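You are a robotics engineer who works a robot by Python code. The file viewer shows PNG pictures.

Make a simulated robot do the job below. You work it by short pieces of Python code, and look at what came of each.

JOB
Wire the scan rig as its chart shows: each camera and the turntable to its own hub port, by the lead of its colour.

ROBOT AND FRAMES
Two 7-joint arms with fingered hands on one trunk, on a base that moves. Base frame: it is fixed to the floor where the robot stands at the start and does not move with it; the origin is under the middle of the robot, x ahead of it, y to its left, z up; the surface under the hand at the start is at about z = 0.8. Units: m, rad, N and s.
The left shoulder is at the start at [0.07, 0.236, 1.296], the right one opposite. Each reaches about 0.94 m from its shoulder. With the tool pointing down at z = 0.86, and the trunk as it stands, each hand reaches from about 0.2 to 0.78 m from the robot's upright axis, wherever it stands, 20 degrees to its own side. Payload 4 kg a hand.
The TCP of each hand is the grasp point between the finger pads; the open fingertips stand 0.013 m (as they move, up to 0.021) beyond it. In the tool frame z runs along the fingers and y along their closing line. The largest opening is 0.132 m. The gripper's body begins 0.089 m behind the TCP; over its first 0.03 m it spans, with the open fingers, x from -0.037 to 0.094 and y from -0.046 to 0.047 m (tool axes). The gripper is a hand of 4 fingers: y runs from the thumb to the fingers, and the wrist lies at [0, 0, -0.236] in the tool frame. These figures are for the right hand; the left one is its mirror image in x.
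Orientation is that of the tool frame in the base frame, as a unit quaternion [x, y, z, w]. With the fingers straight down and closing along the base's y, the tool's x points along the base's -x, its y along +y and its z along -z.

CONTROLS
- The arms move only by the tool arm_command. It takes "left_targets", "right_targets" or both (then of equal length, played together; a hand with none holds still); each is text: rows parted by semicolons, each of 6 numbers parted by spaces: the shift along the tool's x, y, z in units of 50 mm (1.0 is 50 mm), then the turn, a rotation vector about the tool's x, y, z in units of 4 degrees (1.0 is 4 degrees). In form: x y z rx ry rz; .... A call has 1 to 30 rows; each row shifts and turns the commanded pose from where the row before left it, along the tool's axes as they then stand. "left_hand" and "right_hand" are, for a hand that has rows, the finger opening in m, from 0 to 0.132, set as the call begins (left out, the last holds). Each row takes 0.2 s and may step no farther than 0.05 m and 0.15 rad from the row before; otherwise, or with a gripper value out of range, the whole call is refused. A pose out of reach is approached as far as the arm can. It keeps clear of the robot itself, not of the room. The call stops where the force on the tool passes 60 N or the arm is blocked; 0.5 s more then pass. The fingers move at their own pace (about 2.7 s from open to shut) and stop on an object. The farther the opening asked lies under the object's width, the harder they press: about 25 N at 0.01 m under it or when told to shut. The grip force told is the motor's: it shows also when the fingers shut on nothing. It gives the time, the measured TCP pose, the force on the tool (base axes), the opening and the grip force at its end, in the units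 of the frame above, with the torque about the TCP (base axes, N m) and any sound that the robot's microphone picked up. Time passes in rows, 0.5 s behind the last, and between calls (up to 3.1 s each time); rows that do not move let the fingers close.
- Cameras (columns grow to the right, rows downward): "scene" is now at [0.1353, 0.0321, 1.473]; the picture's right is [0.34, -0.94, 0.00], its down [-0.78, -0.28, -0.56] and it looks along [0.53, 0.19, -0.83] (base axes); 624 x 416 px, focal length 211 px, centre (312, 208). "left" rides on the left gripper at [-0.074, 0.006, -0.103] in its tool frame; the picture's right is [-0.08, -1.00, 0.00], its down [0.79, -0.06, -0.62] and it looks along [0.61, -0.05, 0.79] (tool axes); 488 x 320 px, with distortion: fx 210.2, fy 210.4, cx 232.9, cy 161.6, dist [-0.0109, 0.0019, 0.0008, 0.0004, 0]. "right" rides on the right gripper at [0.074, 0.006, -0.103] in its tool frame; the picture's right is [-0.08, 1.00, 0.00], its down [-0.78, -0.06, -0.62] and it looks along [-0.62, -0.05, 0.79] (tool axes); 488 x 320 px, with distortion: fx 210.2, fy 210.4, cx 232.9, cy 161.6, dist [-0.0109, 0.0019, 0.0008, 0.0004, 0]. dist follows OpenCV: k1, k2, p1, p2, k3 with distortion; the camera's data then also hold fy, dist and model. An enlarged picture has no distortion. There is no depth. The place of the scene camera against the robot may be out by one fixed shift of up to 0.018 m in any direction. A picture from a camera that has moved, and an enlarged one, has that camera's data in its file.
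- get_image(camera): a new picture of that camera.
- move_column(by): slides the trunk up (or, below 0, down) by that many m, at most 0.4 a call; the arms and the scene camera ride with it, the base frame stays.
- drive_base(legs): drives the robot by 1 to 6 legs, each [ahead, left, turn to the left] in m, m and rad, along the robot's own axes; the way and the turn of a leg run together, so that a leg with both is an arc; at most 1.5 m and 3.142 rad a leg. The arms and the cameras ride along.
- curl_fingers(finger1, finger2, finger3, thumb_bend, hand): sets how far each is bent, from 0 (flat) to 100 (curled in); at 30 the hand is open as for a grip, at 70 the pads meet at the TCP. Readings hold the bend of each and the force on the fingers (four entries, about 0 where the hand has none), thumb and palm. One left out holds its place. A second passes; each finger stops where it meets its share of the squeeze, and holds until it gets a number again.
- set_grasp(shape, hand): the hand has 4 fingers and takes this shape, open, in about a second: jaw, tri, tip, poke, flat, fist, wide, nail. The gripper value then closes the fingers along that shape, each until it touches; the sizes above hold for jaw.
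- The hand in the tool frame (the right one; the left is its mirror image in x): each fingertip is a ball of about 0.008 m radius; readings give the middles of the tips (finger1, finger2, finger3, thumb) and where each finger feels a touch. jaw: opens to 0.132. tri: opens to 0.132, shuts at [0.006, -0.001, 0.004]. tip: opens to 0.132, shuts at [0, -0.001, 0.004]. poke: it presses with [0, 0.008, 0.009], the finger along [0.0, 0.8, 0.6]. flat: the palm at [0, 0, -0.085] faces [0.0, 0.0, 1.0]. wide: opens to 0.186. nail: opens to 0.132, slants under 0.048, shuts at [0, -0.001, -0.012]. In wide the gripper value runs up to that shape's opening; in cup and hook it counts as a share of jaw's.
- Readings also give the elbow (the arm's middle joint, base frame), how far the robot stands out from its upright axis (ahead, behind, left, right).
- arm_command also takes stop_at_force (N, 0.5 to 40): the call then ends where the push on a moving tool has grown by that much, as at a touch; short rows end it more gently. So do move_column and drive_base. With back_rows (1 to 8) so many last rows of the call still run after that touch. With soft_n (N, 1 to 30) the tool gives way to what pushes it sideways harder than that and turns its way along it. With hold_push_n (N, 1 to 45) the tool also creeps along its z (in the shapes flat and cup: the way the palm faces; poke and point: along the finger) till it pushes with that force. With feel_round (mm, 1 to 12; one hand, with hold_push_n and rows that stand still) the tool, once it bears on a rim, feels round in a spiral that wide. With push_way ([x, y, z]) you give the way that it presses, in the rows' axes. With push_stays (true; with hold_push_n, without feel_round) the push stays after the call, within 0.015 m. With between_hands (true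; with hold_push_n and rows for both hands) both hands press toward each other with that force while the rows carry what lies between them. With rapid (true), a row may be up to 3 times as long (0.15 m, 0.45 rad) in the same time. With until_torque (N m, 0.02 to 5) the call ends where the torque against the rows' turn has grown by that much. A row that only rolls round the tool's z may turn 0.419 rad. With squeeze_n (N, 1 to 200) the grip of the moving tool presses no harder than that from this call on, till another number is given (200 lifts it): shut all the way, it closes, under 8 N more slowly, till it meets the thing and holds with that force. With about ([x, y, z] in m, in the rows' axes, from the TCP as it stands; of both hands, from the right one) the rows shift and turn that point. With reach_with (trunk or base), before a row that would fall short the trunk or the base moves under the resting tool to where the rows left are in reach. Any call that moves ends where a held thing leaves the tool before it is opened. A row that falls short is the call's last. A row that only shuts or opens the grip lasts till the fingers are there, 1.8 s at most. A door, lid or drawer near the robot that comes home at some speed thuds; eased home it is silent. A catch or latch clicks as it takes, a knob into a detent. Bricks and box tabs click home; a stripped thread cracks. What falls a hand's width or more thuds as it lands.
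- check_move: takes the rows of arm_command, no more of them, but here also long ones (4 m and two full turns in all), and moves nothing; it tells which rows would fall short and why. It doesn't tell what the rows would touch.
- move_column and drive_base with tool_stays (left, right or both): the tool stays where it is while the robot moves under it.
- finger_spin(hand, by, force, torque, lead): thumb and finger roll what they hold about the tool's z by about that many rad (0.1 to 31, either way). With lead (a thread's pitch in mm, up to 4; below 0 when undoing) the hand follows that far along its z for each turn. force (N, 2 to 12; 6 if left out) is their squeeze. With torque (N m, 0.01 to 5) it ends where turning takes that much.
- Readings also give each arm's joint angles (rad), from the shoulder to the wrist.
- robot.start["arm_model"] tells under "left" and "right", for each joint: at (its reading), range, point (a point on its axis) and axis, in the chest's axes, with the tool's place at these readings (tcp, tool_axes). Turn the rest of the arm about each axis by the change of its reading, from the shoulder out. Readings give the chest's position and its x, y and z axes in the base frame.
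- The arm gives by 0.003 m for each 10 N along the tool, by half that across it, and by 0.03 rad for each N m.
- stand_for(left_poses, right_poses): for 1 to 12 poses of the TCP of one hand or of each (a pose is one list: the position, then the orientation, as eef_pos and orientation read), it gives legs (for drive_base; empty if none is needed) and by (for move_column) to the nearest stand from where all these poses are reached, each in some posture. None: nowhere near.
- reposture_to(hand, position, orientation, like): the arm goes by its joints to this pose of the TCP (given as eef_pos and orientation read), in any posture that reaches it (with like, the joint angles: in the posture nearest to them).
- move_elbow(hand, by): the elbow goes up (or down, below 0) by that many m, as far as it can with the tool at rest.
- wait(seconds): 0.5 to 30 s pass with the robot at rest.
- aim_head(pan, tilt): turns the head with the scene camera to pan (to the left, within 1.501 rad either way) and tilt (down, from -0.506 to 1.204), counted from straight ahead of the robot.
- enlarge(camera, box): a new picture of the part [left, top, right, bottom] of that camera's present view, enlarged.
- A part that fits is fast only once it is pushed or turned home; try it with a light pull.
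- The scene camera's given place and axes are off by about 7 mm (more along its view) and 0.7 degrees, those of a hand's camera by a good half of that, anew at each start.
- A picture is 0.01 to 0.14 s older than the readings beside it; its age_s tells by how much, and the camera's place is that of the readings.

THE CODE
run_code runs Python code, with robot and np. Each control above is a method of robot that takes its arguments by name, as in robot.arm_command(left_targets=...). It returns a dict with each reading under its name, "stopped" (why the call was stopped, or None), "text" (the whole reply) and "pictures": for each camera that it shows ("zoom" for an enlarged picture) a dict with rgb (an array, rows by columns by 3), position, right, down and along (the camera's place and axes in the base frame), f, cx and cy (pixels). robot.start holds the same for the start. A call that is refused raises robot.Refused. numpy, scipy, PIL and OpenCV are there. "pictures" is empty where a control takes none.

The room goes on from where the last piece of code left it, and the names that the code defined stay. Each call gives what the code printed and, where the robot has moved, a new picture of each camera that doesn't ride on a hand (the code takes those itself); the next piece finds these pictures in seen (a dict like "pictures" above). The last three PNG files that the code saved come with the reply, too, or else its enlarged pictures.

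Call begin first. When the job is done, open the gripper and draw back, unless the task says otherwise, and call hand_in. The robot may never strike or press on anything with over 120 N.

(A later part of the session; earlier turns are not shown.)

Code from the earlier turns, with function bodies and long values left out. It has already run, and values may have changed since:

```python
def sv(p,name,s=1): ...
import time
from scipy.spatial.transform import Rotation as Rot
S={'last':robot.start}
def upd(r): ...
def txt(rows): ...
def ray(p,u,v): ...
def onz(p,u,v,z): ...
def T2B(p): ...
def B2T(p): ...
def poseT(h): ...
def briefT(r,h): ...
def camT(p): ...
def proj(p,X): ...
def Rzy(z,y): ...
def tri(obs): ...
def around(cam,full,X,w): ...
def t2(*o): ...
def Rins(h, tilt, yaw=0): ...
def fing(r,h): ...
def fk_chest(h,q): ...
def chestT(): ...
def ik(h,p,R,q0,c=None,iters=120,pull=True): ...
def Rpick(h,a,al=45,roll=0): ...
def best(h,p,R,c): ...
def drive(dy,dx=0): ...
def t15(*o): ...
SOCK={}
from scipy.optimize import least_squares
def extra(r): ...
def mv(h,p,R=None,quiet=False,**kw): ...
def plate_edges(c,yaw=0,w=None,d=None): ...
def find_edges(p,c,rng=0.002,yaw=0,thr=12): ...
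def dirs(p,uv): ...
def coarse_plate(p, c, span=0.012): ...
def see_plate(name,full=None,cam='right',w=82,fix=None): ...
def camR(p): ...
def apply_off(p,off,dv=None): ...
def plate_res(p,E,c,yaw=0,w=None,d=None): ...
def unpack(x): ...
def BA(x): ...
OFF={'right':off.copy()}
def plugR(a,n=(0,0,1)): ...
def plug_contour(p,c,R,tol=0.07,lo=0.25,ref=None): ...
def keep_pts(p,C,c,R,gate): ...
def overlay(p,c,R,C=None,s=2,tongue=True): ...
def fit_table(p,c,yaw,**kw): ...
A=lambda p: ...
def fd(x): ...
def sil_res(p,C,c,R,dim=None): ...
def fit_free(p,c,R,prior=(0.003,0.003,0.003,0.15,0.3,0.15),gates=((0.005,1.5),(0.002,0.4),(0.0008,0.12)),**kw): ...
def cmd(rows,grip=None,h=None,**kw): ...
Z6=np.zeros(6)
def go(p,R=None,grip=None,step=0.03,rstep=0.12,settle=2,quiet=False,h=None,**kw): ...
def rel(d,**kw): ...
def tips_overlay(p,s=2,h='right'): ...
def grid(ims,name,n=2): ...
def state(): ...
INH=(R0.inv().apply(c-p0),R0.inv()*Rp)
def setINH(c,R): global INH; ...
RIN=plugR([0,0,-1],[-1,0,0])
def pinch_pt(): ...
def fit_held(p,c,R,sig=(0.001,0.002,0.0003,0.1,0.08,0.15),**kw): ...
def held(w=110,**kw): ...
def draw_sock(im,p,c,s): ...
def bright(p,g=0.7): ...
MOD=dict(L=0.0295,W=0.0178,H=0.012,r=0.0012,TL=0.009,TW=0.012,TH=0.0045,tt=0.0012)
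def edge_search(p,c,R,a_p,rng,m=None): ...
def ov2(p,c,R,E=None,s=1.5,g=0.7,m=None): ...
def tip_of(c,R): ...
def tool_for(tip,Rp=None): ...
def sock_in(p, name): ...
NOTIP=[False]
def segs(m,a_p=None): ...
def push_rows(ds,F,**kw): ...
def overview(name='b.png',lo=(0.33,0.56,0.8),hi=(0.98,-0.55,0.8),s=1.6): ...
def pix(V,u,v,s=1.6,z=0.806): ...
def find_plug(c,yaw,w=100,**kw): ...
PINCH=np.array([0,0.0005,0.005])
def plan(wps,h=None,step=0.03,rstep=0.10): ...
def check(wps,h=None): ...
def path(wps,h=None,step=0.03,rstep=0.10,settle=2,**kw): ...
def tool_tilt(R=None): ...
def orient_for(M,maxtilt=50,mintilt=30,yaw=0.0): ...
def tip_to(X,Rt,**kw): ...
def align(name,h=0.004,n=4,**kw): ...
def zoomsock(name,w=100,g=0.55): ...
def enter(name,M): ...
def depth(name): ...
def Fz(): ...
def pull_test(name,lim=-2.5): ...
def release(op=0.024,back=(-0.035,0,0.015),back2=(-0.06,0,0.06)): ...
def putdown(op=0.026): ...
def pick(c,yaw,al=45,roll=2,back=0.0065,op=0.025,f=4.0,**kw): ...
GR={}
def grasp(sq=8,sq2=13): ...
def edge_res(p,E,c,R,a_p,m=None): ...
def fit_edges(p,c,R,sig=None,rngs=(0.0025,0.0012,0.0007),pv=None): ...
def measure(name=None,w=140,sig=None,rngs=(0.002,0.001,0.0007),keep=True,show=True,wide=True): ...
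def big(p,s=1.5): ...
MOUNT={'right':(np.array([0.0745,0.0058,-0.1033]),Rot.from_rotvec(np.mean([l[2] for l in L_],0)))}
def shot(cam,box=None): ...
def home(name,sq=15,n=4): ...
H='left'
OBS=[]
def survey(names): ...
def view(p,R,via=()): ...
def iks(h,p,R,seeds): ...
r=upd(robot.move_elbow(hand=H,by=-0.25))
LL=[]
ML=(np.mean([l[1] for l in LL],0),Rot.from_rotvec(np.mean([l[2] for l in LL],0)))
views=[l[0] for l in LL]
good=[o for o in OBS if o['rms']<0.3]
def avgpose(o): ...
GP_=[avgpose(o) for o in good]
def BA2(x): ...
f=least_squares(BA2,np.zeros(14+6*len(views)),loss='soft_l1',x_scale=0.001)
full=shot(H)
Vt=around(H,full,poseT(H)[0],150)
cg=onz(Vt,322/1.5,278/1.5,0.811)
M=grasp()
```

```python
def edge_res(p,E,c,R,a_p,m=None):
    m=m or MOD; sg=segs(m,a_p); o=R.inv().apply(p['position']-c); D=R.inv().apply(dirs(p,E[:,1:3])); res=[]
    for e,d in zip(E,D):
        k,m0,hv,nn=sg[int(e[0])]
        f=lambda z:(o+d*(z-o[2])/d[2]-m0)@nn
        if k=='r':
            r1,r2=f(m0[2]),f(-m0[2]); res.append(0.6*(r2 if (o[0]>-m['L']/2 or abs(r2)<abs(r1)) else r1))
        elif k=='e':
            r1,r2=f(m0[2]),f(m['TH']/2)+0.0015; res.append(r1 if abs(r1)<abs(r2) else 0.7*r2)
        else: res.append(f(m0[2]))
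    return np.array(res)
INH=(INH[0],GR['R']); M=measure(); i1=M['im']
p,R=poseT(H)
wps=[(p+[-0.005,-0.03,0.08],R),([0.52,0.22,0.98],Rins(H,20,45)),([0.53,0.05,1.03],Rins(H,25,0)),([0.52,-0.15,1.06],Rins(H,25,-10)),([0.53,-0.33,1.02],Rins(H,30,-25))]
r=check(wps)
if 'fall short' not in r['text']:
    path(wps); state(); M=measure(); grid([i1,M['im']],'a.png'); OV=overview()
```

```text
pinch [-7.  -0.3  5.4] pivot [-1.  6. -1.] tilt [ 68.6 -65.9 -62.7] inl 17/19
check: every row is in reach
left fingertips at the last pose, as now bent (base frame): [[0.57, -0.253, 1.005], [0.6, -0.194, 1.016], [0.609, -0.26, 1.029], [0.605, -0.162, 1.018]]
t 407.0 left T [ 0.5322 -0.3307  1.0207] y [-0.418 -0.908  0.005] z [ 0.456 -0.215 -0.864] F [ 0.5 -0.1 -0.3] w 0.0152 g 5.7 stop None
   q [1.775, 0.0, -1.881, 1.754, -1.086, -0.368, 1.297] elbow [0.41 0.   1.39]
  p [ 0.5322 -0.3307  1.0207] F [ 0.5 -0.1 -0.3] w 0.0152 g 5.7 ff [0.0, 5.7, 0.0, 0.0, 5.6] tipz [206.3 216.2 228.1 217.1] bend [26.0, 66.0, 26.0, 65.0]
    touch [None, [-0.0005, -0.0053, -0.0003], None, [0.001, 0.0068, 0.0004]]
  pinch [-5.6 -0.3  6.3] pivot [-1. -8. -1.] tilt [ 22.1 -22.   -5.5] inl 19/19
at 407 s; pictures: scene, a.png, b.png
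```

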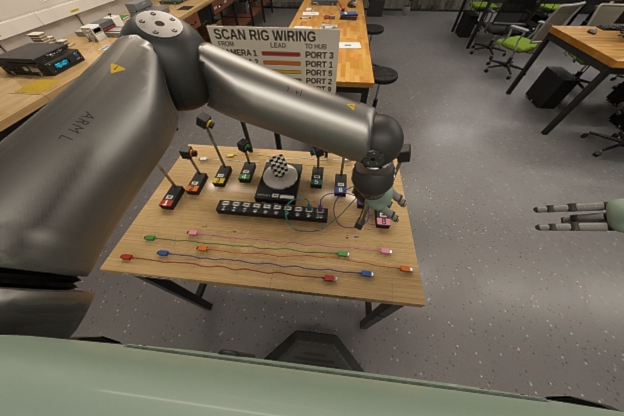

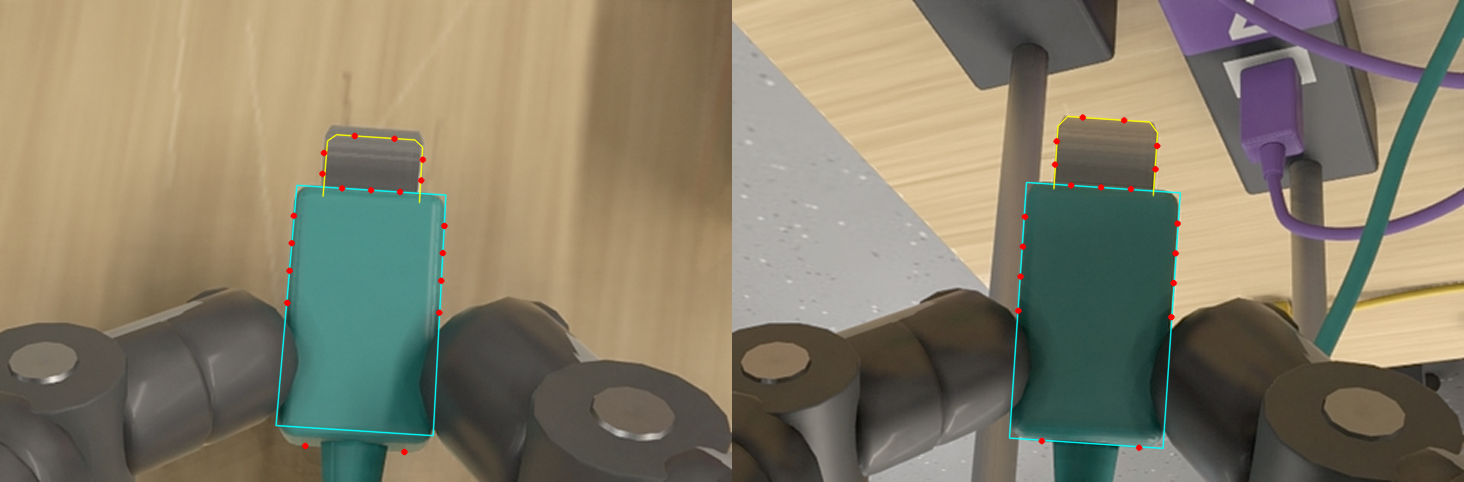

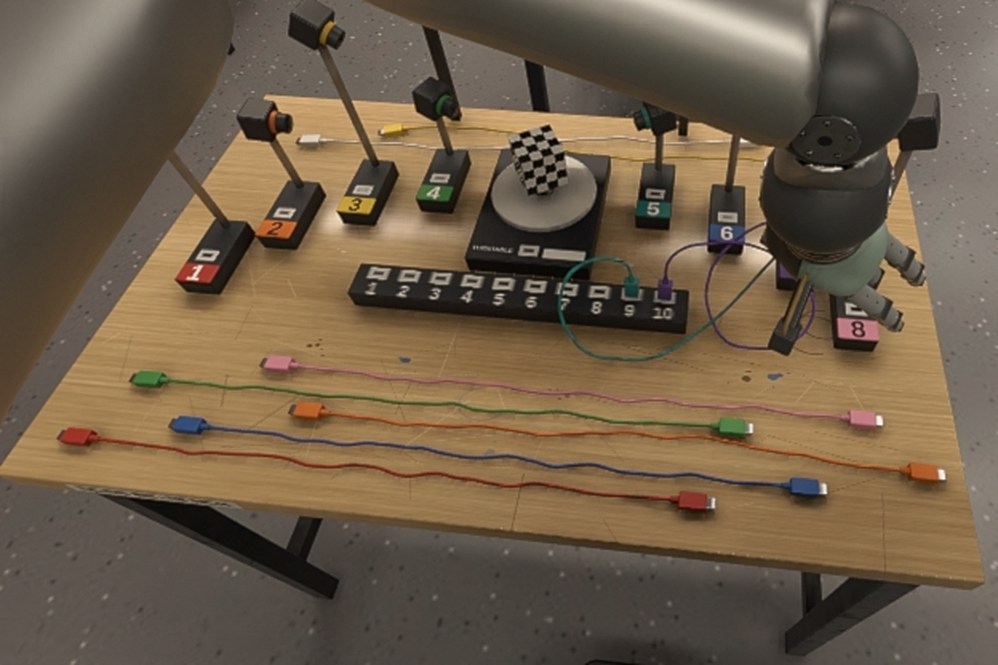

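```python
Rt=Rins(H,48)
wps=[([0.63,-0.21,1.0],Rins(H,38,-8)),([0.752,-0.15,0.955],Rt),([0.76,-0.15,0.89],Rt)]
r=check(wps)
if 'fall short' not in r['text']:
    path(wps,step=0.02); state(); M=measure('c5'); grid([M['im'],big(M['full'])],'a.png'); OV=overview()
```

```text
check: every row is in reach
left fingertips at the last pose, as now bent (base frame): [[0.781, -0.022, 0.871], [0.781, 0.044, 0.888], [0.812, -0.014, 0.905], [0.771, 0.073, 0.889]]
t 411.7 left T [ 0.7611 -0.1477  0.8893] y [ 0.001 -1.    -0.004] z [ 0.742  0.004 -0.671] F [-0.1  0.5 -1.2] w 0.0156 g 6.1 stop None
   q [1.477, 0.154, -2.175, 1.206, -0.541, -0.621, 0.997] elbow [0.41 0.06 1.28]
  p [ 0.7611 -0.1477  0.8893] F [-0.1  0.5 -1.2] w 0.0156 g 6.1 ff [0.0, 5.6, 0.1, 0.1, 5.6] tipz [ 69.4  84.7 102.3  86.7] bend [26.0, 67.0, 26.0, 65.0]
    touch [None, [0.0008, -0.0046, -0.001], None, [0.0005, 0.0078, -0.0005]]
  pinch [-7.9 -0.3  3.7] pivot [-1. 12. -1.] tilt [-2.7 14.7 -1.8] inl 14/17 tip-sock [-18.8   2.4  25.3] (plate n37 off [0.7 0.5 0.5])
at 412 s; pictures: scene, a.png, b.png
```

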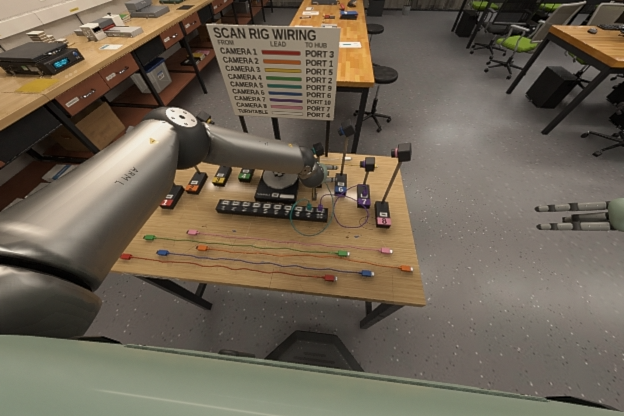

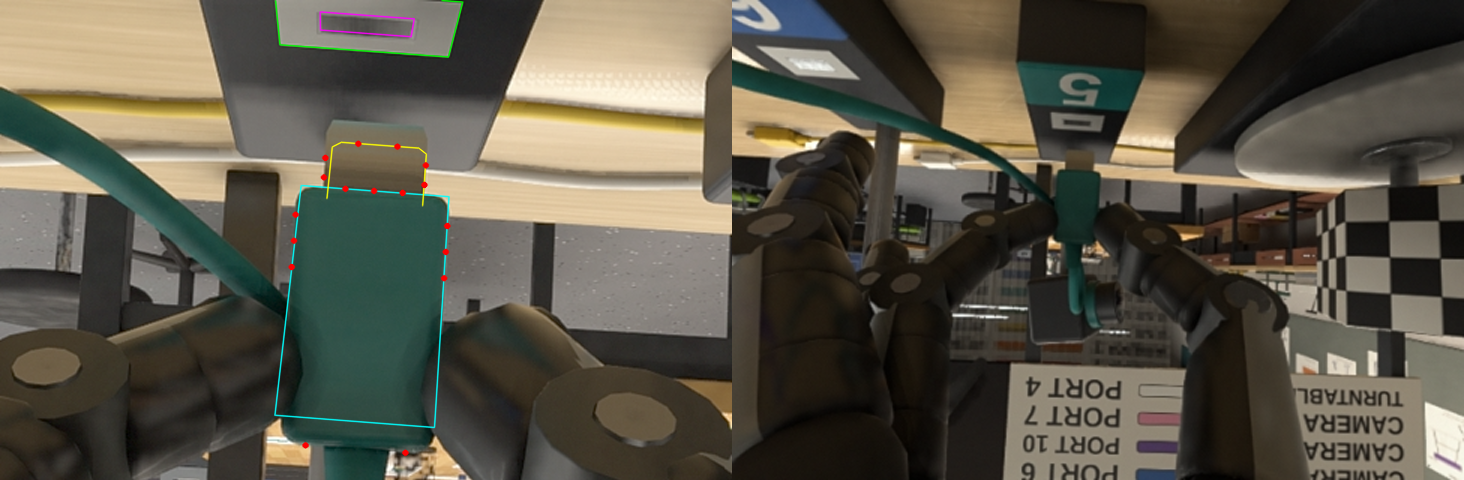

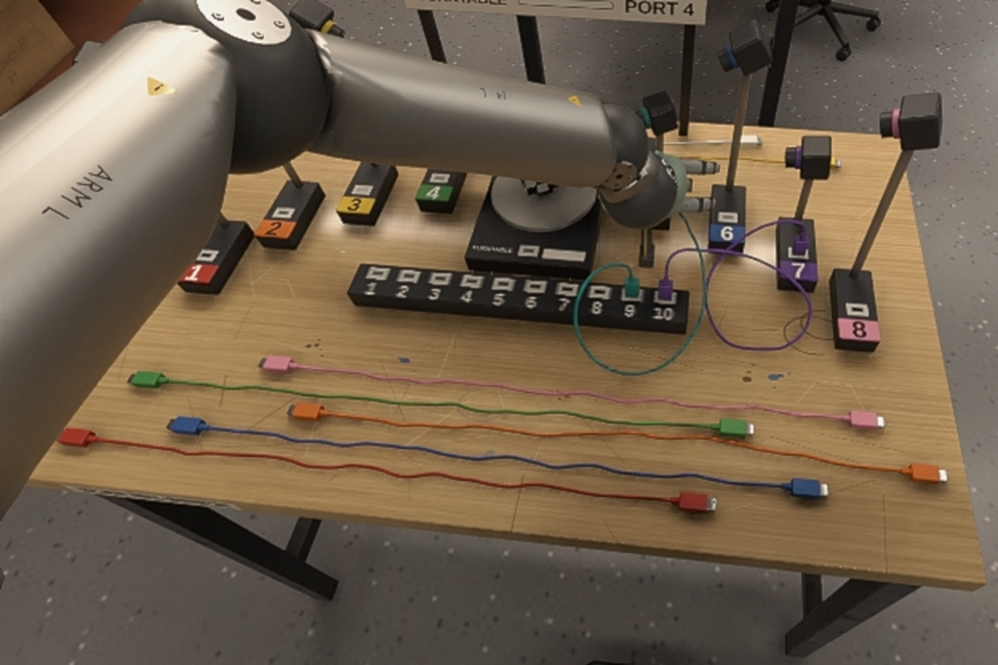

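```python
def edge_res(p,E,c,R,a_p,m=None):
    m=m or MOD; sg=segs(m,a_p); o=R.inv().apply(p['position']-c); D=R.inv().apply(dirs(p,E[:,1:3])); idx=E[:,0].astype(int)
    M0=np.array([s[1] for s in sg])[idx]; NN=np.array([s[3] for s in sg])[idx]; isr=np.array([s[0]=='r' for s in sg])[idx]
    f=lambda z:((o+D*((z-o[2])/D[:,2])[:,None]-M0)*NN).sum(1)
    r1=f(M0[:,2]); r2=f(-M0[:,2])
    return np.where(isr,0.6*np.where((o[0]>-m['L']/2)|(abs(r2)<abs(r1)),r2,r1),r1)
def fit_hand(V,c,R,scan=True,sp=0.2):
    pv=pinch_pt(); pl=R.inv().apply(pv-c); pl[2]=GR['n']; pl[1]=-0.0004*(1 if H=='right' else 1); ap=pl[0]; wg=(poseT(H)[1]*GR['R']).apply([0,1,0]); sg=segs(MOD,ap)
    kind=lambda E:np.array([sg[int(i)][0] for i in E[:,0]])
    def mk(x):
        R2=R*Rot.from_rotvec(x[3:]); return pv+R.apply(x[:3])-R2.apply(pl),R2
    def solve(E,x0,fs,pit,spit):
        sig=np.array([.003,.002,.0005,.06,spit,.15]); mu=np.array([0,0,0,0,pit,0])
        def fun(x):
            cc,RR=mk(x); r=edge_res(V,E,cc,RR,ap)*1000/fs
            return np.r_[np.sign(r)*np.sqrt(2*np.log1p(r*r/2)),(x-mu)/sig,(RR.apply([0,0,1])@wg)/0.04]
        return least_squares(fun,x0,x_scale=[.001]*3+[.05]*3,max_nfev=15).x
    def score(E,x):
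        r=edge_res(V,E,*mk(x),ap)*1000; k=kind(E); w=np.where(k=='e',1.5,1.0)
        return np.sum(w*np.tanh(E[:,3]/0.008)*np.exp(-(r/0.14)**2))
    best1=None
    for da,dy in ((0,0),(0,0.09),(0,-0.09),(0.002,0),(-0.002,0)):
        x=np.array([da,0,0,0,0,dy],float)
        try:
            for rng,fs in ((0.002,0.3),(0.0008,0.12)):
                E=edge_search(V,*mk(x),ap,rng); E=E[np.isin(kind(E),['b','f'])]; x=solve(E,x,fs,0,0.01)
        except Exception: continue
        s=score(E,x)-abs(x[0])*500
        if best1 is None or s>best1[0]+0.3: best1=(s,x,E)
    _,x1,E1=best1; cands=[]
    for pit in (np.deg2rad(np.arange(-27,16,1.5)) if scan else [0]):
        x0=x1.copy(); x0[4]=pit; x=solve(E1,x0,0.12,pit,0.003); E=edge_search(V,*mk(x),ap,0.00035)
        cands.append((score(E,x)-0.5*(pit/sp)**2,pit,x,E))
    s,pit,x,E=max(cands,key=lambda t:t[0]); x=solve(E,x,0.08,pit,0.03)
    alt=[t for t in cands if abs(t[1]-pit)>0.08]; marg=s-max(t[0] for t in alt) if alt else 0
    return (*mk(x),E,edge_res(V,E,*mk(x),ap)*1000,marg,ap)
def measure(name=None,w=140,sig=None,keep=True,show=True,sp=0.2,**kw):
    p0,R0=poseT(H); c=p0+R0.apply(INH[0]); R=R0*INH[1]; full=shot(H); V=around(H,full,c+R.apply([0.010,0,0]),w)
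    c2,R2,E,res,marg,ap=fit_hand(V,c,R,scan=not NOTIP[0],sp=sp)
    M=dict(c=c2,R=R2,V=V,full=full,tip=tip_of(c2,R2),tilt=np.rad2deg((RIN.inv()*R2).as_rotvec()),n=int((abs(res)<0.13).sum()),N=len(segs(MOD,ap)),marg=marg)
    piv=np.rad2deg(((R0*GR['R']).inv()*R2).as_rotvec())
    s='  pinch %s pivot %s tilt %s inl %d/%d m%.1f'%((R2.inv().apply(pinch_pt()-c2)*1000).round(1),piv.round(0),M['tilt'].round(1),M['n'],M['N'],marg)
    im=ov2(V,c2,R2,E)
    if name:
        sk=sock_in(V,name)
        if sk is None or sk[2]>0.12 or sk[1]<30: sk=(SOCK[name],0,9)
        M['sock']=sk[0]; M['d']=M['tip']-sk[0]; s+=' tip-sock %s (plate n%d off %s)'%((M['d']*1000).round(1),sk[1],((sk[0]-SOCK[name])*1000).round(1)); draw_sock(im,V,sk[0],1.5)
    M['im']=im
    if show: print(s)
    if keep: setINH(c2,R2)
    return M
def reset_inh(piv=0,ap=-0.006):
    global INH
    Rl=GR['R']*Rot.from_rotvec([0,np.deg2rad(piv),0]); INH=(PINCH-Rl.apply([ap,-0.0004,GR['n']]),Rl)
reset_inh(-5); t0=time.time(); M=measure('c5'); print(time.time()-t0); grid([M['im']],'a.png',1)
```

```text
pinch [-6.2 -0.1  5.9] pivot [-0. -4. -1.] tilt [-1.7 -0.5 -1. ] inl 15/17 m3.4 tip-sock [-24.9   1.9  25. ] (plate n37 off [0.7 0.5 0.5])
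6.335432767868042
at 412 s; pictures: a.png
```

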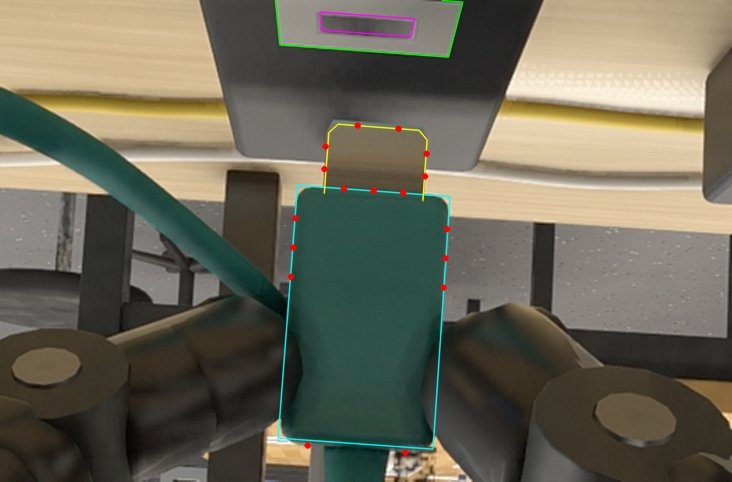

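```python
Rt=orient_for(M); tip_to(M['sock']+[-0.002,0,0.012],Rt,step=0.01,stop_at_force=4); state()
M=align('c5'); state()
M2=enter('c5',M); grid([M['im'],zoomsock('c5',130)],'a.png')
```

```text
p [ 0.783  -0.1499  0.8767] F [-0.2  0.1 -0.2] w 0.0153 g 5.4 ff [0.0, 5.1, 0.0, 0.1, 5.1] tipz [57.9 72.3 90.9 73.9] bend [26.0, 66.0, 26.0, 65.0]
    touch [None, [0.0012, -0.0046, -0.0003], None, [0.0005, 0.0084, 0.0008]]
  pinch [-6.1 -0.1  6.1] pivot [-1. -5. -1.] tilt [-2.1 -1.7 -0.3] inl 17/19 m2.9 tip-sock [-2.5  0.1 12.4] (plate n43 off [-0.2 -0.3  0.5])
  pinch [-6.  -0.1  6. ] pivot [-1. -6. -1.] tilt [-2.6 -0.4 -0.2] inl 15/17 m2.8 tip-sock [-0.   0.7  5.1] (plate n52 off [ 0.4 -0.3  0. ])
  pinch [-5.8 -0.1  6.3] pivot [-1. -8. -1.] tilt [-2.2 -3.1  0.6] inl 16/17 m2.3 tip-sock [-2.3 -0.1  3.7] (plate n52 off [ 0.4 -0.3  1.1])
  pinch [-5.7 -0.   6.2] pivot [-1. -9. -1.] tilt [-1.9 -3.8  0.8] inl 16/17 m2.3 tip-sock [-0.1  0.3  4.8] (plate n52 off [0.1 0.9 0.1])
  tool tilt 50.0
  p [ 0.7866 -0.148   0.8683] F [ 0.2 -0.1  0.4] w 0.0153 g 6.4 ff [0.0, 5.1, 0.0, 0.0, 5.2] tipz [50.  64.2 84.  65.4] bend [26.0, 66.0, 26.0, 65.0]
    touch [None, [0.0005, -0.0046, -0.0007], None, [-0.0006, 0.0079, 0.0007]]
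  !! stopped in row 9 (left hand): the force on the tool changed by as much as was asked; the commanded pose now lies on the row's line, as far along as the tool got
  p [ 0.7884 -0.1492  0.8617] F [-1.   0.8  0.6] w 0.0153 g 8.4 ff [0.1, 7.4, 0.0, 0.1, 7.4] tipz [42.9 57.6 78.4 59.2] bend [27.0, 66.0, 27.0, 65.0]
    touch [None, [0.0001, -0.0047, -0.0018], None, [-0.0002, 0.0062, 0.0002]]
  pinch [-5.8 -0.3  6.2] pivot [-1. -8. -0.] tilt [-1.9 -3.   1. ] inl 11/11 m0.0 tip-sock [ 1.5 -0.5 -2. ] (plate n45 off [0.8 0.1 0.2])
at 419 s; pictures: scene, a.png
```

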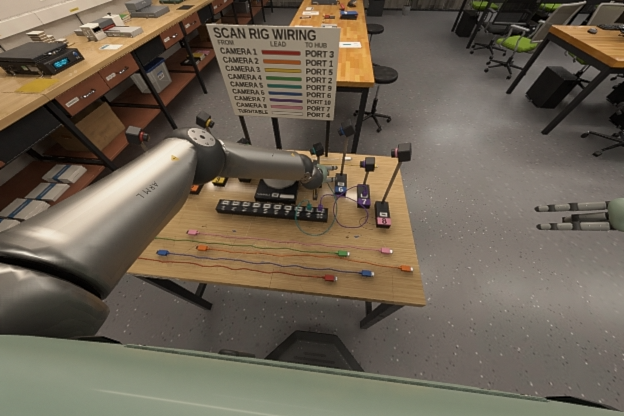

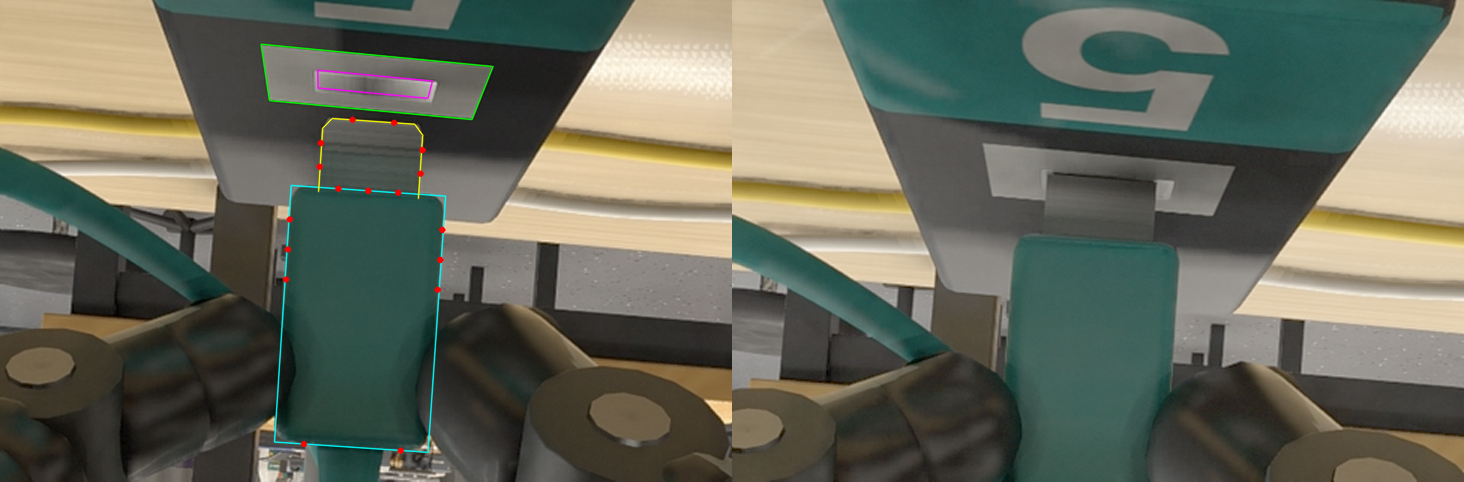

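```python
def home(name,M2=None,sq=15,n=4):
    if M2 is not None:
        e=M2['sock']+[-GR['n'],0,0]-pinch_pt(); e[2]=0; e[1]=np.clip(M2['sock'][1]-(M2['c']+M2['R'].apply([-0.006,0,0]))[1],-0.002,0.002); print('  plumb',(e*1000).round(1))
        if np.linalg.norm(e)>0.001:
            k=int(np.ceil(np.linalg.norm(e)/0.0006)); push_rows([e/k]*k+[[0,0,0]],4,squeeze_n=sq)
    snap=False; z0=poseT(H)[0][2]
    for k in range(n):
        ff=S['last'][H+'_finger forces']; F=12+min(ff[0]+ff[2],7)+(2 if k else 0)
        r=push_rows([[0,0,0]]*12,F,squeeze_n=sq); state(); z=poseT(H)[0][2]
        if snap: break
        if 'snap' in r['text']: snap=True
        elif k>=1 and z0-z<0.005: print('not sinking'); break
    return snap
ok=home('c5',M2); print(ok); i1=zoomsock('c5',130)
if ok: i2=pull_test('c5'); grid([i1,i2],'a.png')
else: grid([i1],'a.png',1)
```

```text
plumb [-2.7 -0.1  0. ]
  p [ 0.7865 -0.15    0.8574] F [-1.4  0.2 11.8] w 0.0145 g 15.0 ff [0.1, 15.6, 0.1, 0.0, 16.7] tipz [37.8 53.3 73.5 54.3] bend [26.0, 67.0, 27.0, 66.0]
    touch [None, [0.0007, -0.0046, -0.0014], None, [0.0, 0.0062, -0.0003]]
  p [ 0.7864 -0.1495  0.8541] F [-1.6  2.  12.3] w 0.0146 g 15.1 ff [3.0, 15.5, 0.0, 0.0, 17.0] tipz [35.2 50.1 70.9 50.9] bend [26.0, 67.0, 27.0, 66.0]
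    touch [[-0.0048, 0.0041, 0.0047], [0.0003, -0.0043, -0.0023], None, [0.0007, 0.0057, -0.0004]]
  !! heard: snap
  p [ 0.7879 -0.1491  0.8523] F [-3.1  1.7 16.9] w 0.0146 g 15.2 ff [7.2, 15.7, 0.0, 0.1, 16.4] tipz [35.7 48.5 70.  48.9] bend [25.0, 67.0, 27.0, 66.0]
    touch [[-0.0061, 0.0055, 0.0053], [-0.0001, -0.0054, -0.0014], None, [0.0, 0.0061, -0.0007]]
  p [ 0.7881 -0.149   0.8518] F [-1.5  3.5 22. ] w 0.0146 g 15.2 ff [8.4, 16.2, 0.0, 0.0, 16.7] tipz [35.4 48.1 69.9 48.4] bend [25.0, 67.0, 27.0, 66.0]
    touch [[-0.0061, 0.0068, 0.0054], [0.0003, -0.0045, -0.0014], None, [-0.0001, 0.0064, -0.0008]]
True
  pull [np.float64(17.7), np.float64(14.6), np.float64(12.4), np.float64(8.0), np.float64(7.2), np.float64(3.3), np.float64(1.7), np.float64(1.3), np.float64(0.5), np.float64(-3.2)]
at 438 s; pictures: scene, a.png
```

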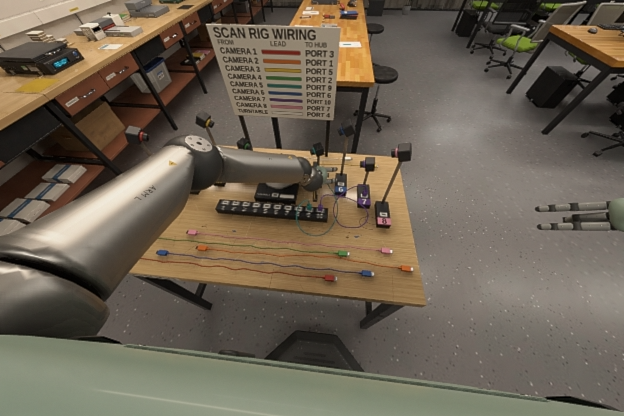

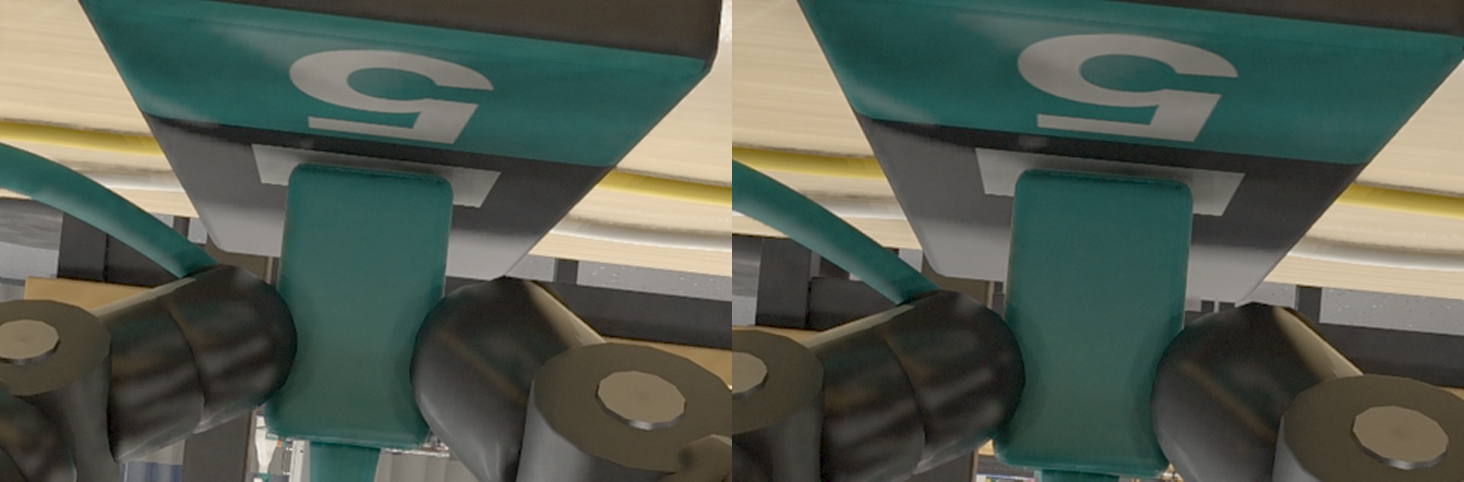

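```python
release(op=0.023,back=(-0.028,0,0.018),back2=(-0.03,0,0.10))
wps=[([0.60,-0.05,1.05],Rins(H,30)),([0.50,0.25,1.05],Rins(H,25))]; r=check(wps)
if 'fall short' not in r['text']: path(wps)
OV=overview()
```

```text
p [ 0.7871 -0.1505  0.8558] F [-1.1 -0.3  0.3] w 0.0222 g 0.0 ff [0.2, 0.0, 0.1, 0.1, 0.1] tipz [37.3 52.6 71.6 53.1] bend [25.0, 64.0, 27.0, 63.0]
    touch [[-0.0056, 0.0007, 0.0051], None, None, None]
  p [ 0.7581 -0.1505  0.8743] F [-0.4  0.1  0.7] w 0.024 g 0.1 ff [0.0, 0.0, 0.0, 0.0, 0.1] tipz [ 64.1  71.3 100.4  71.5] bend [2.0, 63.0, 1.0, 63.0]
  p [ 0.7284 -0.1494  0.9729] F [-0.   0.2  0.4] w 0.024 g 0.1 ff [0.0, 0.0, 0.0, 0.0, 0.0] tipz [162.7 169.9 199.  170.1] bend [2.0, 63.0, 1.0, 63.0]
check: every row is in reach
left fingertips at the last pose, as now bent (base frame): [[0.418, 0.268, 1.05], [0.423, 0.355, 1.045], [0.459, 0.277, 1.07], [0.412, 0.393, 1.046]]
t 447.4 left T [0.5005 0.2493 1.05  ] y [-0.006 -1.     0.003] z [ 0.427 -0.005 -0.904] F [ 0.4 -0.  -0.3] w 0.024 g 0.1 stop None
   q [1.758, 1.532, -1.74, 2.059, -1.192, -0.195, 0.48] elbow [0.11 0.37 1.33]
at 447 s; pictures: scene, b.png
```

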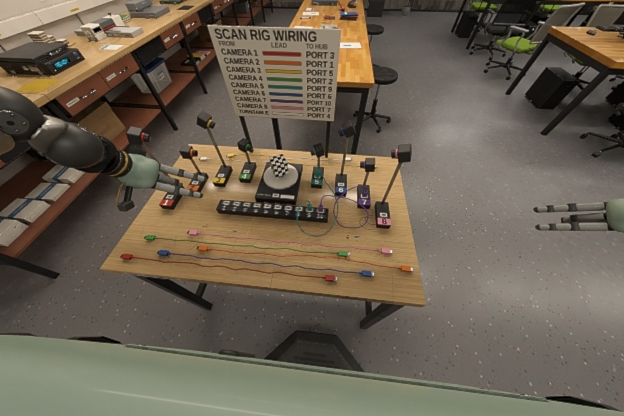

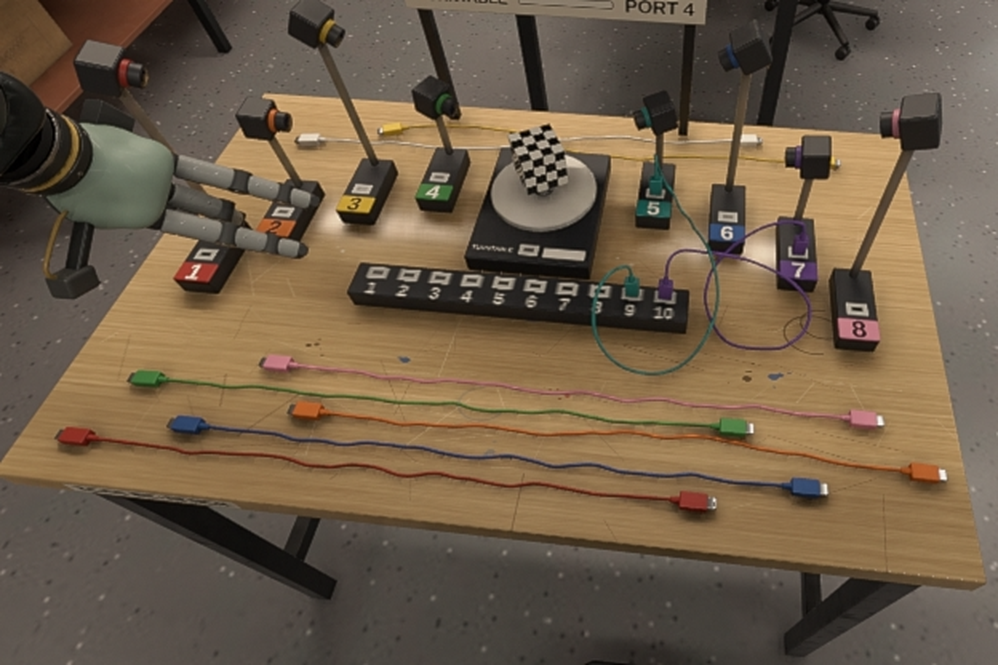

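```python
r=upd(robot.move_column(by=0.05)); drive(0.33); r=upd(robot.aim_head(pan=-0.08,tilt=0.95))
H='right'; briefT(r,'right'); briefT(r,'left'); print(r['right_joint angles'])
def safe_path(wps,**kw):
    r=robot.check_move(**{H+'_targets':txt(plan(wps,H,step=0.12,rstep=0.35))})
    if 'fall short' in r['text']: print(r['text'][:330]); raise RuntimeError('out of reach')
    r=path(wps,**kw)
    if r['stopped'] or 'out of reach' in r['text']: raise RuntimeError('path ended early')
    return r
def noimg(): grid([np.zeros((8,8,3),np.uint8)],'a.png',1)
noimg()
safe_path([([0.48,-0.44,0.98],Rins(H,25,-20)),([0.475,-0.415,0.91],Rpick(H,[0,-1],45,2))])
GP=pick([0.4805,-0.4215],-np.pi/2,roll=2,tol=0.05)
M=grasp(); grid([M['im']],'a.png',1); print(S['last']['right_joint angles'])
```

```text
base [0.0007 0.1263 0.    ] 0.277 None
t 452.5 right T [ 0.5059 -0.5156  1.0783] y [-0.003  1.     0.   ] z [ 0.422  0.001 -0.907] F [-0.5  0.1  0.4] w 0.0239 g 0.0 stop None
t 452.5 left T [0.4958 0.583  1.1001] y [ 0.001 -1.     0.002] z [ 0.424 -0.001 -0.906] F [-1.  -0.1  0. ] w 0.024 g 0.0 stop None
[1.517, 1.604, -1.559, 1.506, -1.094, 0.044, -0.082]
t 458.4 right T [ 0.4753 -0.4138  0.9111] y [-0.999 -0.004  0.035] z [-0.022 -0.708 -0.706] F [ 0.1 -0.3  0. ] w 0.0239 g 0.0 stop None
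   q [1.449, 0.792, -2.189, 1.464, -1.457, -0.567, -0.702] elbow [ 0.33 -0.34  1.33]
plug [ 0.4829 -0.4202  0.806 ] yaw -90.9
  !! stopped in row 6 (right hand): the force on the tool changed by as much as was asked; the commanded pose now lies on the row's line, as far along as the tool got
  p [ 0.4837 -0.4089  0.8159] F [-0.4 -0.5  3.1] w 0.0257 g 0.1 ff [0.1, 0.0, 0.1, 0.0, 3.0] tipz [44.  12.6 10.9 11.3] bend [2.0, 63.0, 2.0, 63.0]
    touch [None, None, None, [-0.0065, -0.0028, 0.0113]]
  pinch before closing [-7.2  0.5  6.4] rms 0.02
  p [ 0.4827 -0.4095  0.8159] F [-0.6  1.9  3.6] w 0.0127 g 7.7 ff [0.0, 7.6, 4.2, 0.1, 7.6] tipz [33.9 13.3  4.9 11.6] bend [21.0, 66.0, 14.0, 66.0]
    touch [None, [-0.0006, -0.0062, 0.0011], [-0.004, 0.0011, 0.0043], [-0.0003, 0.0071, -0.0004]]
  p [ 0.4848 -0.4087  0.8358] F [ 0.5 -1.1 -0.1] w 0.0127 g 5.9 ff [0.0, 6.0, 0.0, 0.1, 6.0] tipz [51.5 31.9 19.2 31.8] bend [25.0, 66.0, 25.0, 66.0]
    touch [None, [-0.0005, -0.0062, -0.0003], None, [0.0002, 0.007, 0.0005]]
  pinch [-6.9 -0.2  6.8] pivot [ 0. -1.  1.] tilt [-68.6 -69.6  69.9] inl 19/19 m3.2
  rel. table [ 0.4 -0.7  0.8]
[1.271, 0.658, -2.185, 1.194, -1.299, -0.546, -0.777]
at 470 s; pictures: scene, a.png
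```

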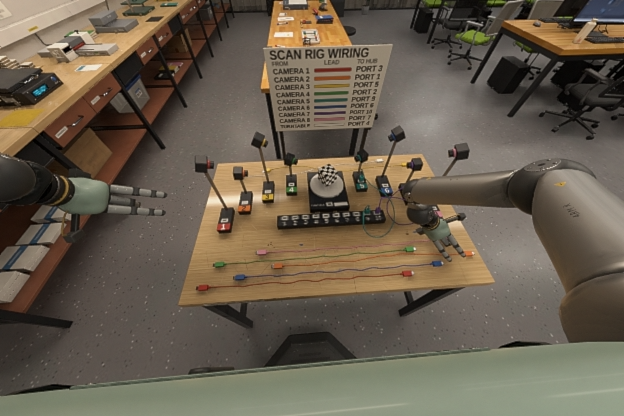

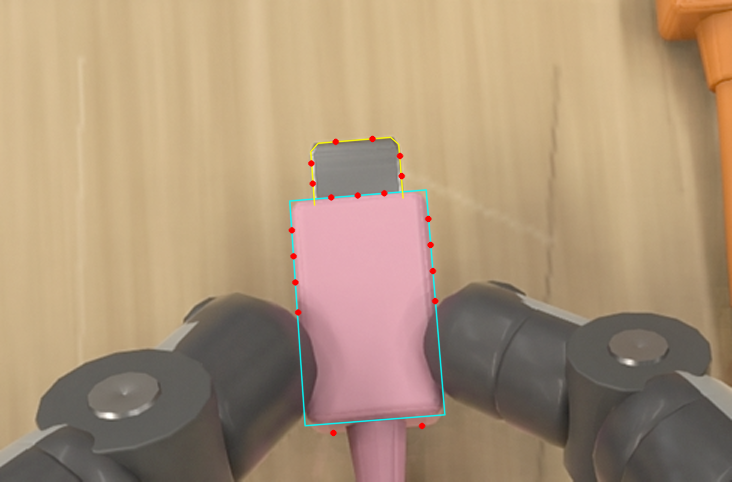

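```python
p,R=poseT(H)
safe_path([(p+[0,0,0.07],R),([0.51,-0.42,0.93],Rins(H,25,-45)),([0.565,-0.42,0.905],Rins(H,47,0))])
M=measure('c8')
def approach(name,M,**kw):
    Rt=orient_for(M,**kw); tip_to(SOCK[name]+[-0.004,0,0.022],Rt,step=0.015,stop_at_force=4,settle=0)
    if not S['last']['stopped']: tip_to(SOCK[name]+[-0.001,0,0.012],Rt,step=0.01,stop_at_force=4)
    state()
    if S['last']['stopped']: raise RuntimeError('touch')
    M=align(name,**kw); return M
M=approach('c8',M); state(); grid([M['im'],big(M['full'])],'a.png')
```

```text
t 478.8 right T [ 0.563  -0.4218  0.9035] y [-0.006  1.     0.006] z [ 0.732  0.009 -0.682] F [-0.7 -0.1 -0.8] w 0.0122 g 5.9 stop None
   q [1.063, 1.415, -1.897, 1.566, 0.086, -0.143, 0.045] elbow [ 0.14 -0.45  1.33]
  pinch [-7.1  0.3  6.8] pivot [-0. -3.  1.] tilt [ 1.6 -0.7  0.8] inl 19/19 m3.2 tip-sock [-47.9  -2.4  38.7] (plate n38 off [0.8 0.8 0. ])
  p [ 0.6102 -0.4205  0.8762] F [-0.5 -0.9 -0.3] w 0.0122 g 5.6 ff [0.0, 5.9, 0.0, 0.1, 6.1] tipz [57.1 72.6 91.4 72.5] bend [26.0, 65.0, 26.0, 67.0]
    touch [None, [0.0005, -0.0054, 0.0], None, [-0.0003, 0.0086, 0.0001]]
  pinch [-7.1  0.3  6.9] pivot [-0. -3.  1.] tilt [ 1.9  0.3 -0.3] inl 19/19 m3.1 tip-sock [-1.4 -0.6 11.7] (plate n52 off [ 2.3  0.8 -0. ])
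  pinch [-7.1  0.3  6.9] pivot [-0. -3.  1.] tilt [ 2.2 -0.  -0.1] inl 19/19 m2.3 tip-sock [-0.3 -0.1  4.6] (plate n52 off [ 1.4 -1.2 -0.4])
  tool tilt 47.4
  p [ 0.6108 -0.4219  0.8689] F [-0.   0.3  0.6] w 0.0122 g 5.8 ff [0.0, 6.0, 0.0, 0.0, 6.1] tipz [49.9 65.3 83.8 65.2] bend [26.0, 65.0, 26.0, 67.0]
    touch [None, [0.0002, -0.0049, 0.0002], None, [0.0, 0.0085, 0.0003]]
at 483 s; pictures: scene, a.png
```

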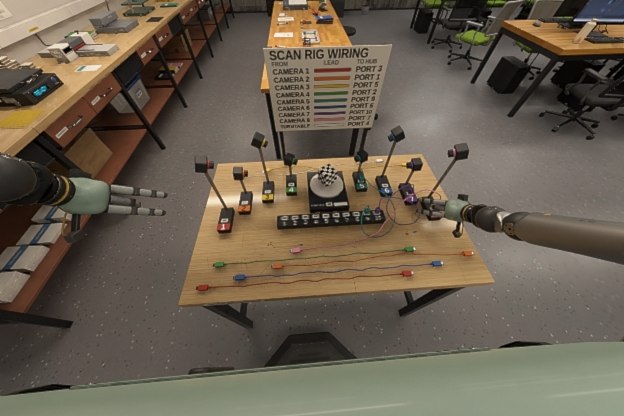

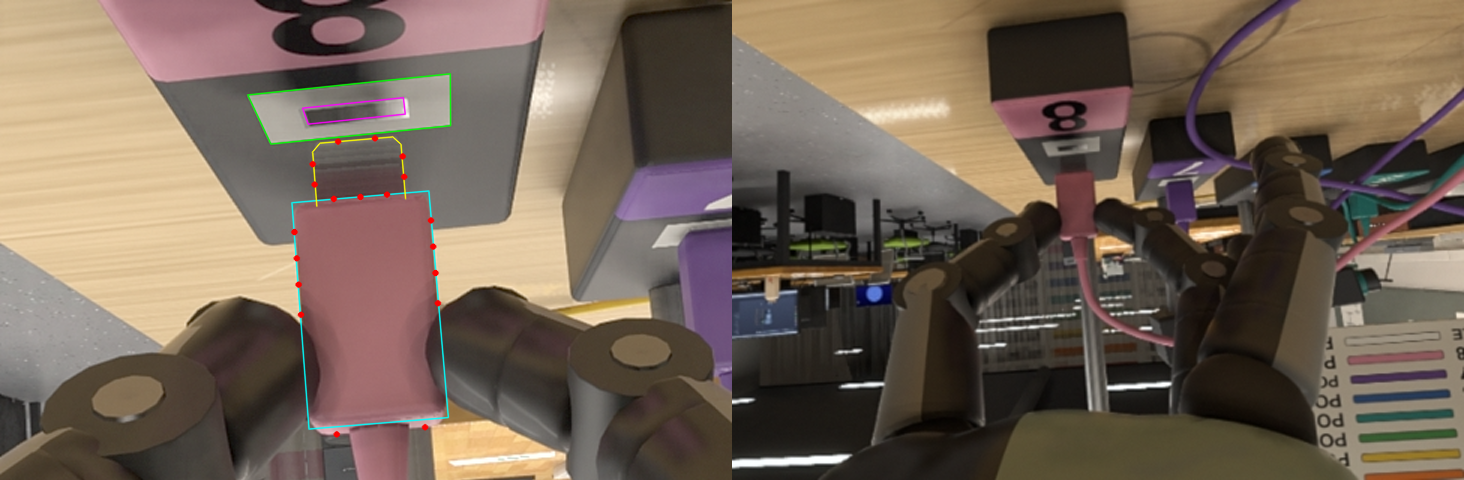

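```python
def seat(name,M):
    M2=enter(name,M); i0=zoomsock(name,130)
    if M2['d'][2]>-0.0011 or abs(M2['d'][1])>0.0012:
        grid([M2['im'],i0],'a.png'); print('NOT ENTERED'); return False
    ok=home(name,M2); print('snap',ok)
    i1=pull_test(name) if ok else zoomsock(name,130)
    grid([i0,i1],'a.png'); return ok
if seat('c8',M):
    release(op=0.023)
    safe_path([([0.45,-0.42,1.0],Rins(H,25,0))]); OV=overview()
```

```text
!! stopped in row 8 (right hand): the force on the tool changed by as much as was asked; the commanded pose now lies on the row's line, as far along as the tool got
  p [ 0.6115 -0.4187  0.8629] F [-0.  -0.4  0.9] w 0.0119 g 7.6 ff [0.0, 7.7, 0.0, 0.1, 7.8] tipz [44.3 58.5 77.8 59.4] bend [27.0, 65.0, 26.0, 67.0]
    touch [None, [0.0005, -0.0045, -0.0008], None, [0.0007, 0.0067, -0.0002]]
  pinch [-7.1  0.4  6.9] pivot [-0. -1.  2.] tilt [2.2 1.2 0.5] inl 13/13 m0.0 tip-sock [ 0.6  0.3 -1.9] (plate n45 off [2.  1.4 0.2])
  plumb [ 0.3 -0.6  0. ]
  p [ 0.6134 -0.4202  0.8577] F [-2.1  1.  11.9] w 0.0132 g 15.2 ff [0.0, 16.2, 0.1, 0.0, 16.4] tipz [38.8 54.2 72.7 54.8] bend [27.0, 66.0, 26.0, 66.0]
    touch [None, [-0.0001, -0.0054, -0.0002], None, [-0.0009, 0.0073, -0.0004]]
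  !! heard: snap
  p [ 0.6132 -0.4219  0.8518] F [-0.9  1.2 14.4] w 0.0137 g 14.7 ff [0.0, 17.6, 0.1, 0.0, 17.2] tipz [33.1 48.3 66.9 48.9] bend [27.0, 66.0, 26.0, 66.0]
    touch [None, [-0.0002, -0.0059, -0.0004], None, [-0.0002, 0.0071, 0.0009]]
  p [ 0.6135 -0.4219  0.8515] F [-2.2  0.4 15.6] w 0.0137 g 14.8 ff [0.0, 17.7, 0.1, 0.1, 17.7] tipz [32.6 48.  66.5 48.6] bend [27.0, 66.0, 26.0, 66.0]
    touch [None, [0.0, -0.0057, 0.0003], None, [-0.0006, 0.0063, 0.0001]]
snap True
  pull [np.float64(12.7), np.float64(10.4), np.float64(5.9), np.float64(2.6), np.float64(2.5), np.float64(1.3), np.float64(1.3), np.float64(-1.2), np.float64(-3.2)]
  p [ 0.6129 -0.4211  0.8546] F [-0.   0.3 -0.3] w 0.0222 g 0.2 ff [0.1, 0.1, 0.1, 0.0, 0.0] tipz [44.1 50.4 80.  50.7] bend [5.0, 63.0, 3.0, 63.0]
  p [ 0.5769 -0.4206  0.8697] F [-0.9  0.   0.5] w 0.0222 g 0.1 ff [0.0, 0.0, 0.0, 0.1, 0.1] tipz [59.  65.5 94.9 65.9] bend [5.0, 63.0, 2.0, 63.0]
  p [ 0.5167 -0.4223  0.929 ] F [-0.2  0.1 -0.2] w 0.0222 g 0.1 ff [0.0, 0.0, 0.0, 0.1, 0.0] tipz [118.3 124.8 154.2 125.2] bend [5.0, 63.0, 2.0, 63.0]
t 508.1 right T [ 0.4505 -0.4183  1.001 ] y [-0.005  1.    -0.003] z [ 0.425 -0.001 -0.905] F [0.3 0.2 0.6] w 0.0222 g 0.0 stop None
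   q [1.194, 1.724, -1.555, 1.925, -0.782, -0.147, 0.147] elbow [ 0.06 -0.45  1.38]
at 508 s; pictures: scene, a.png, b.png
```

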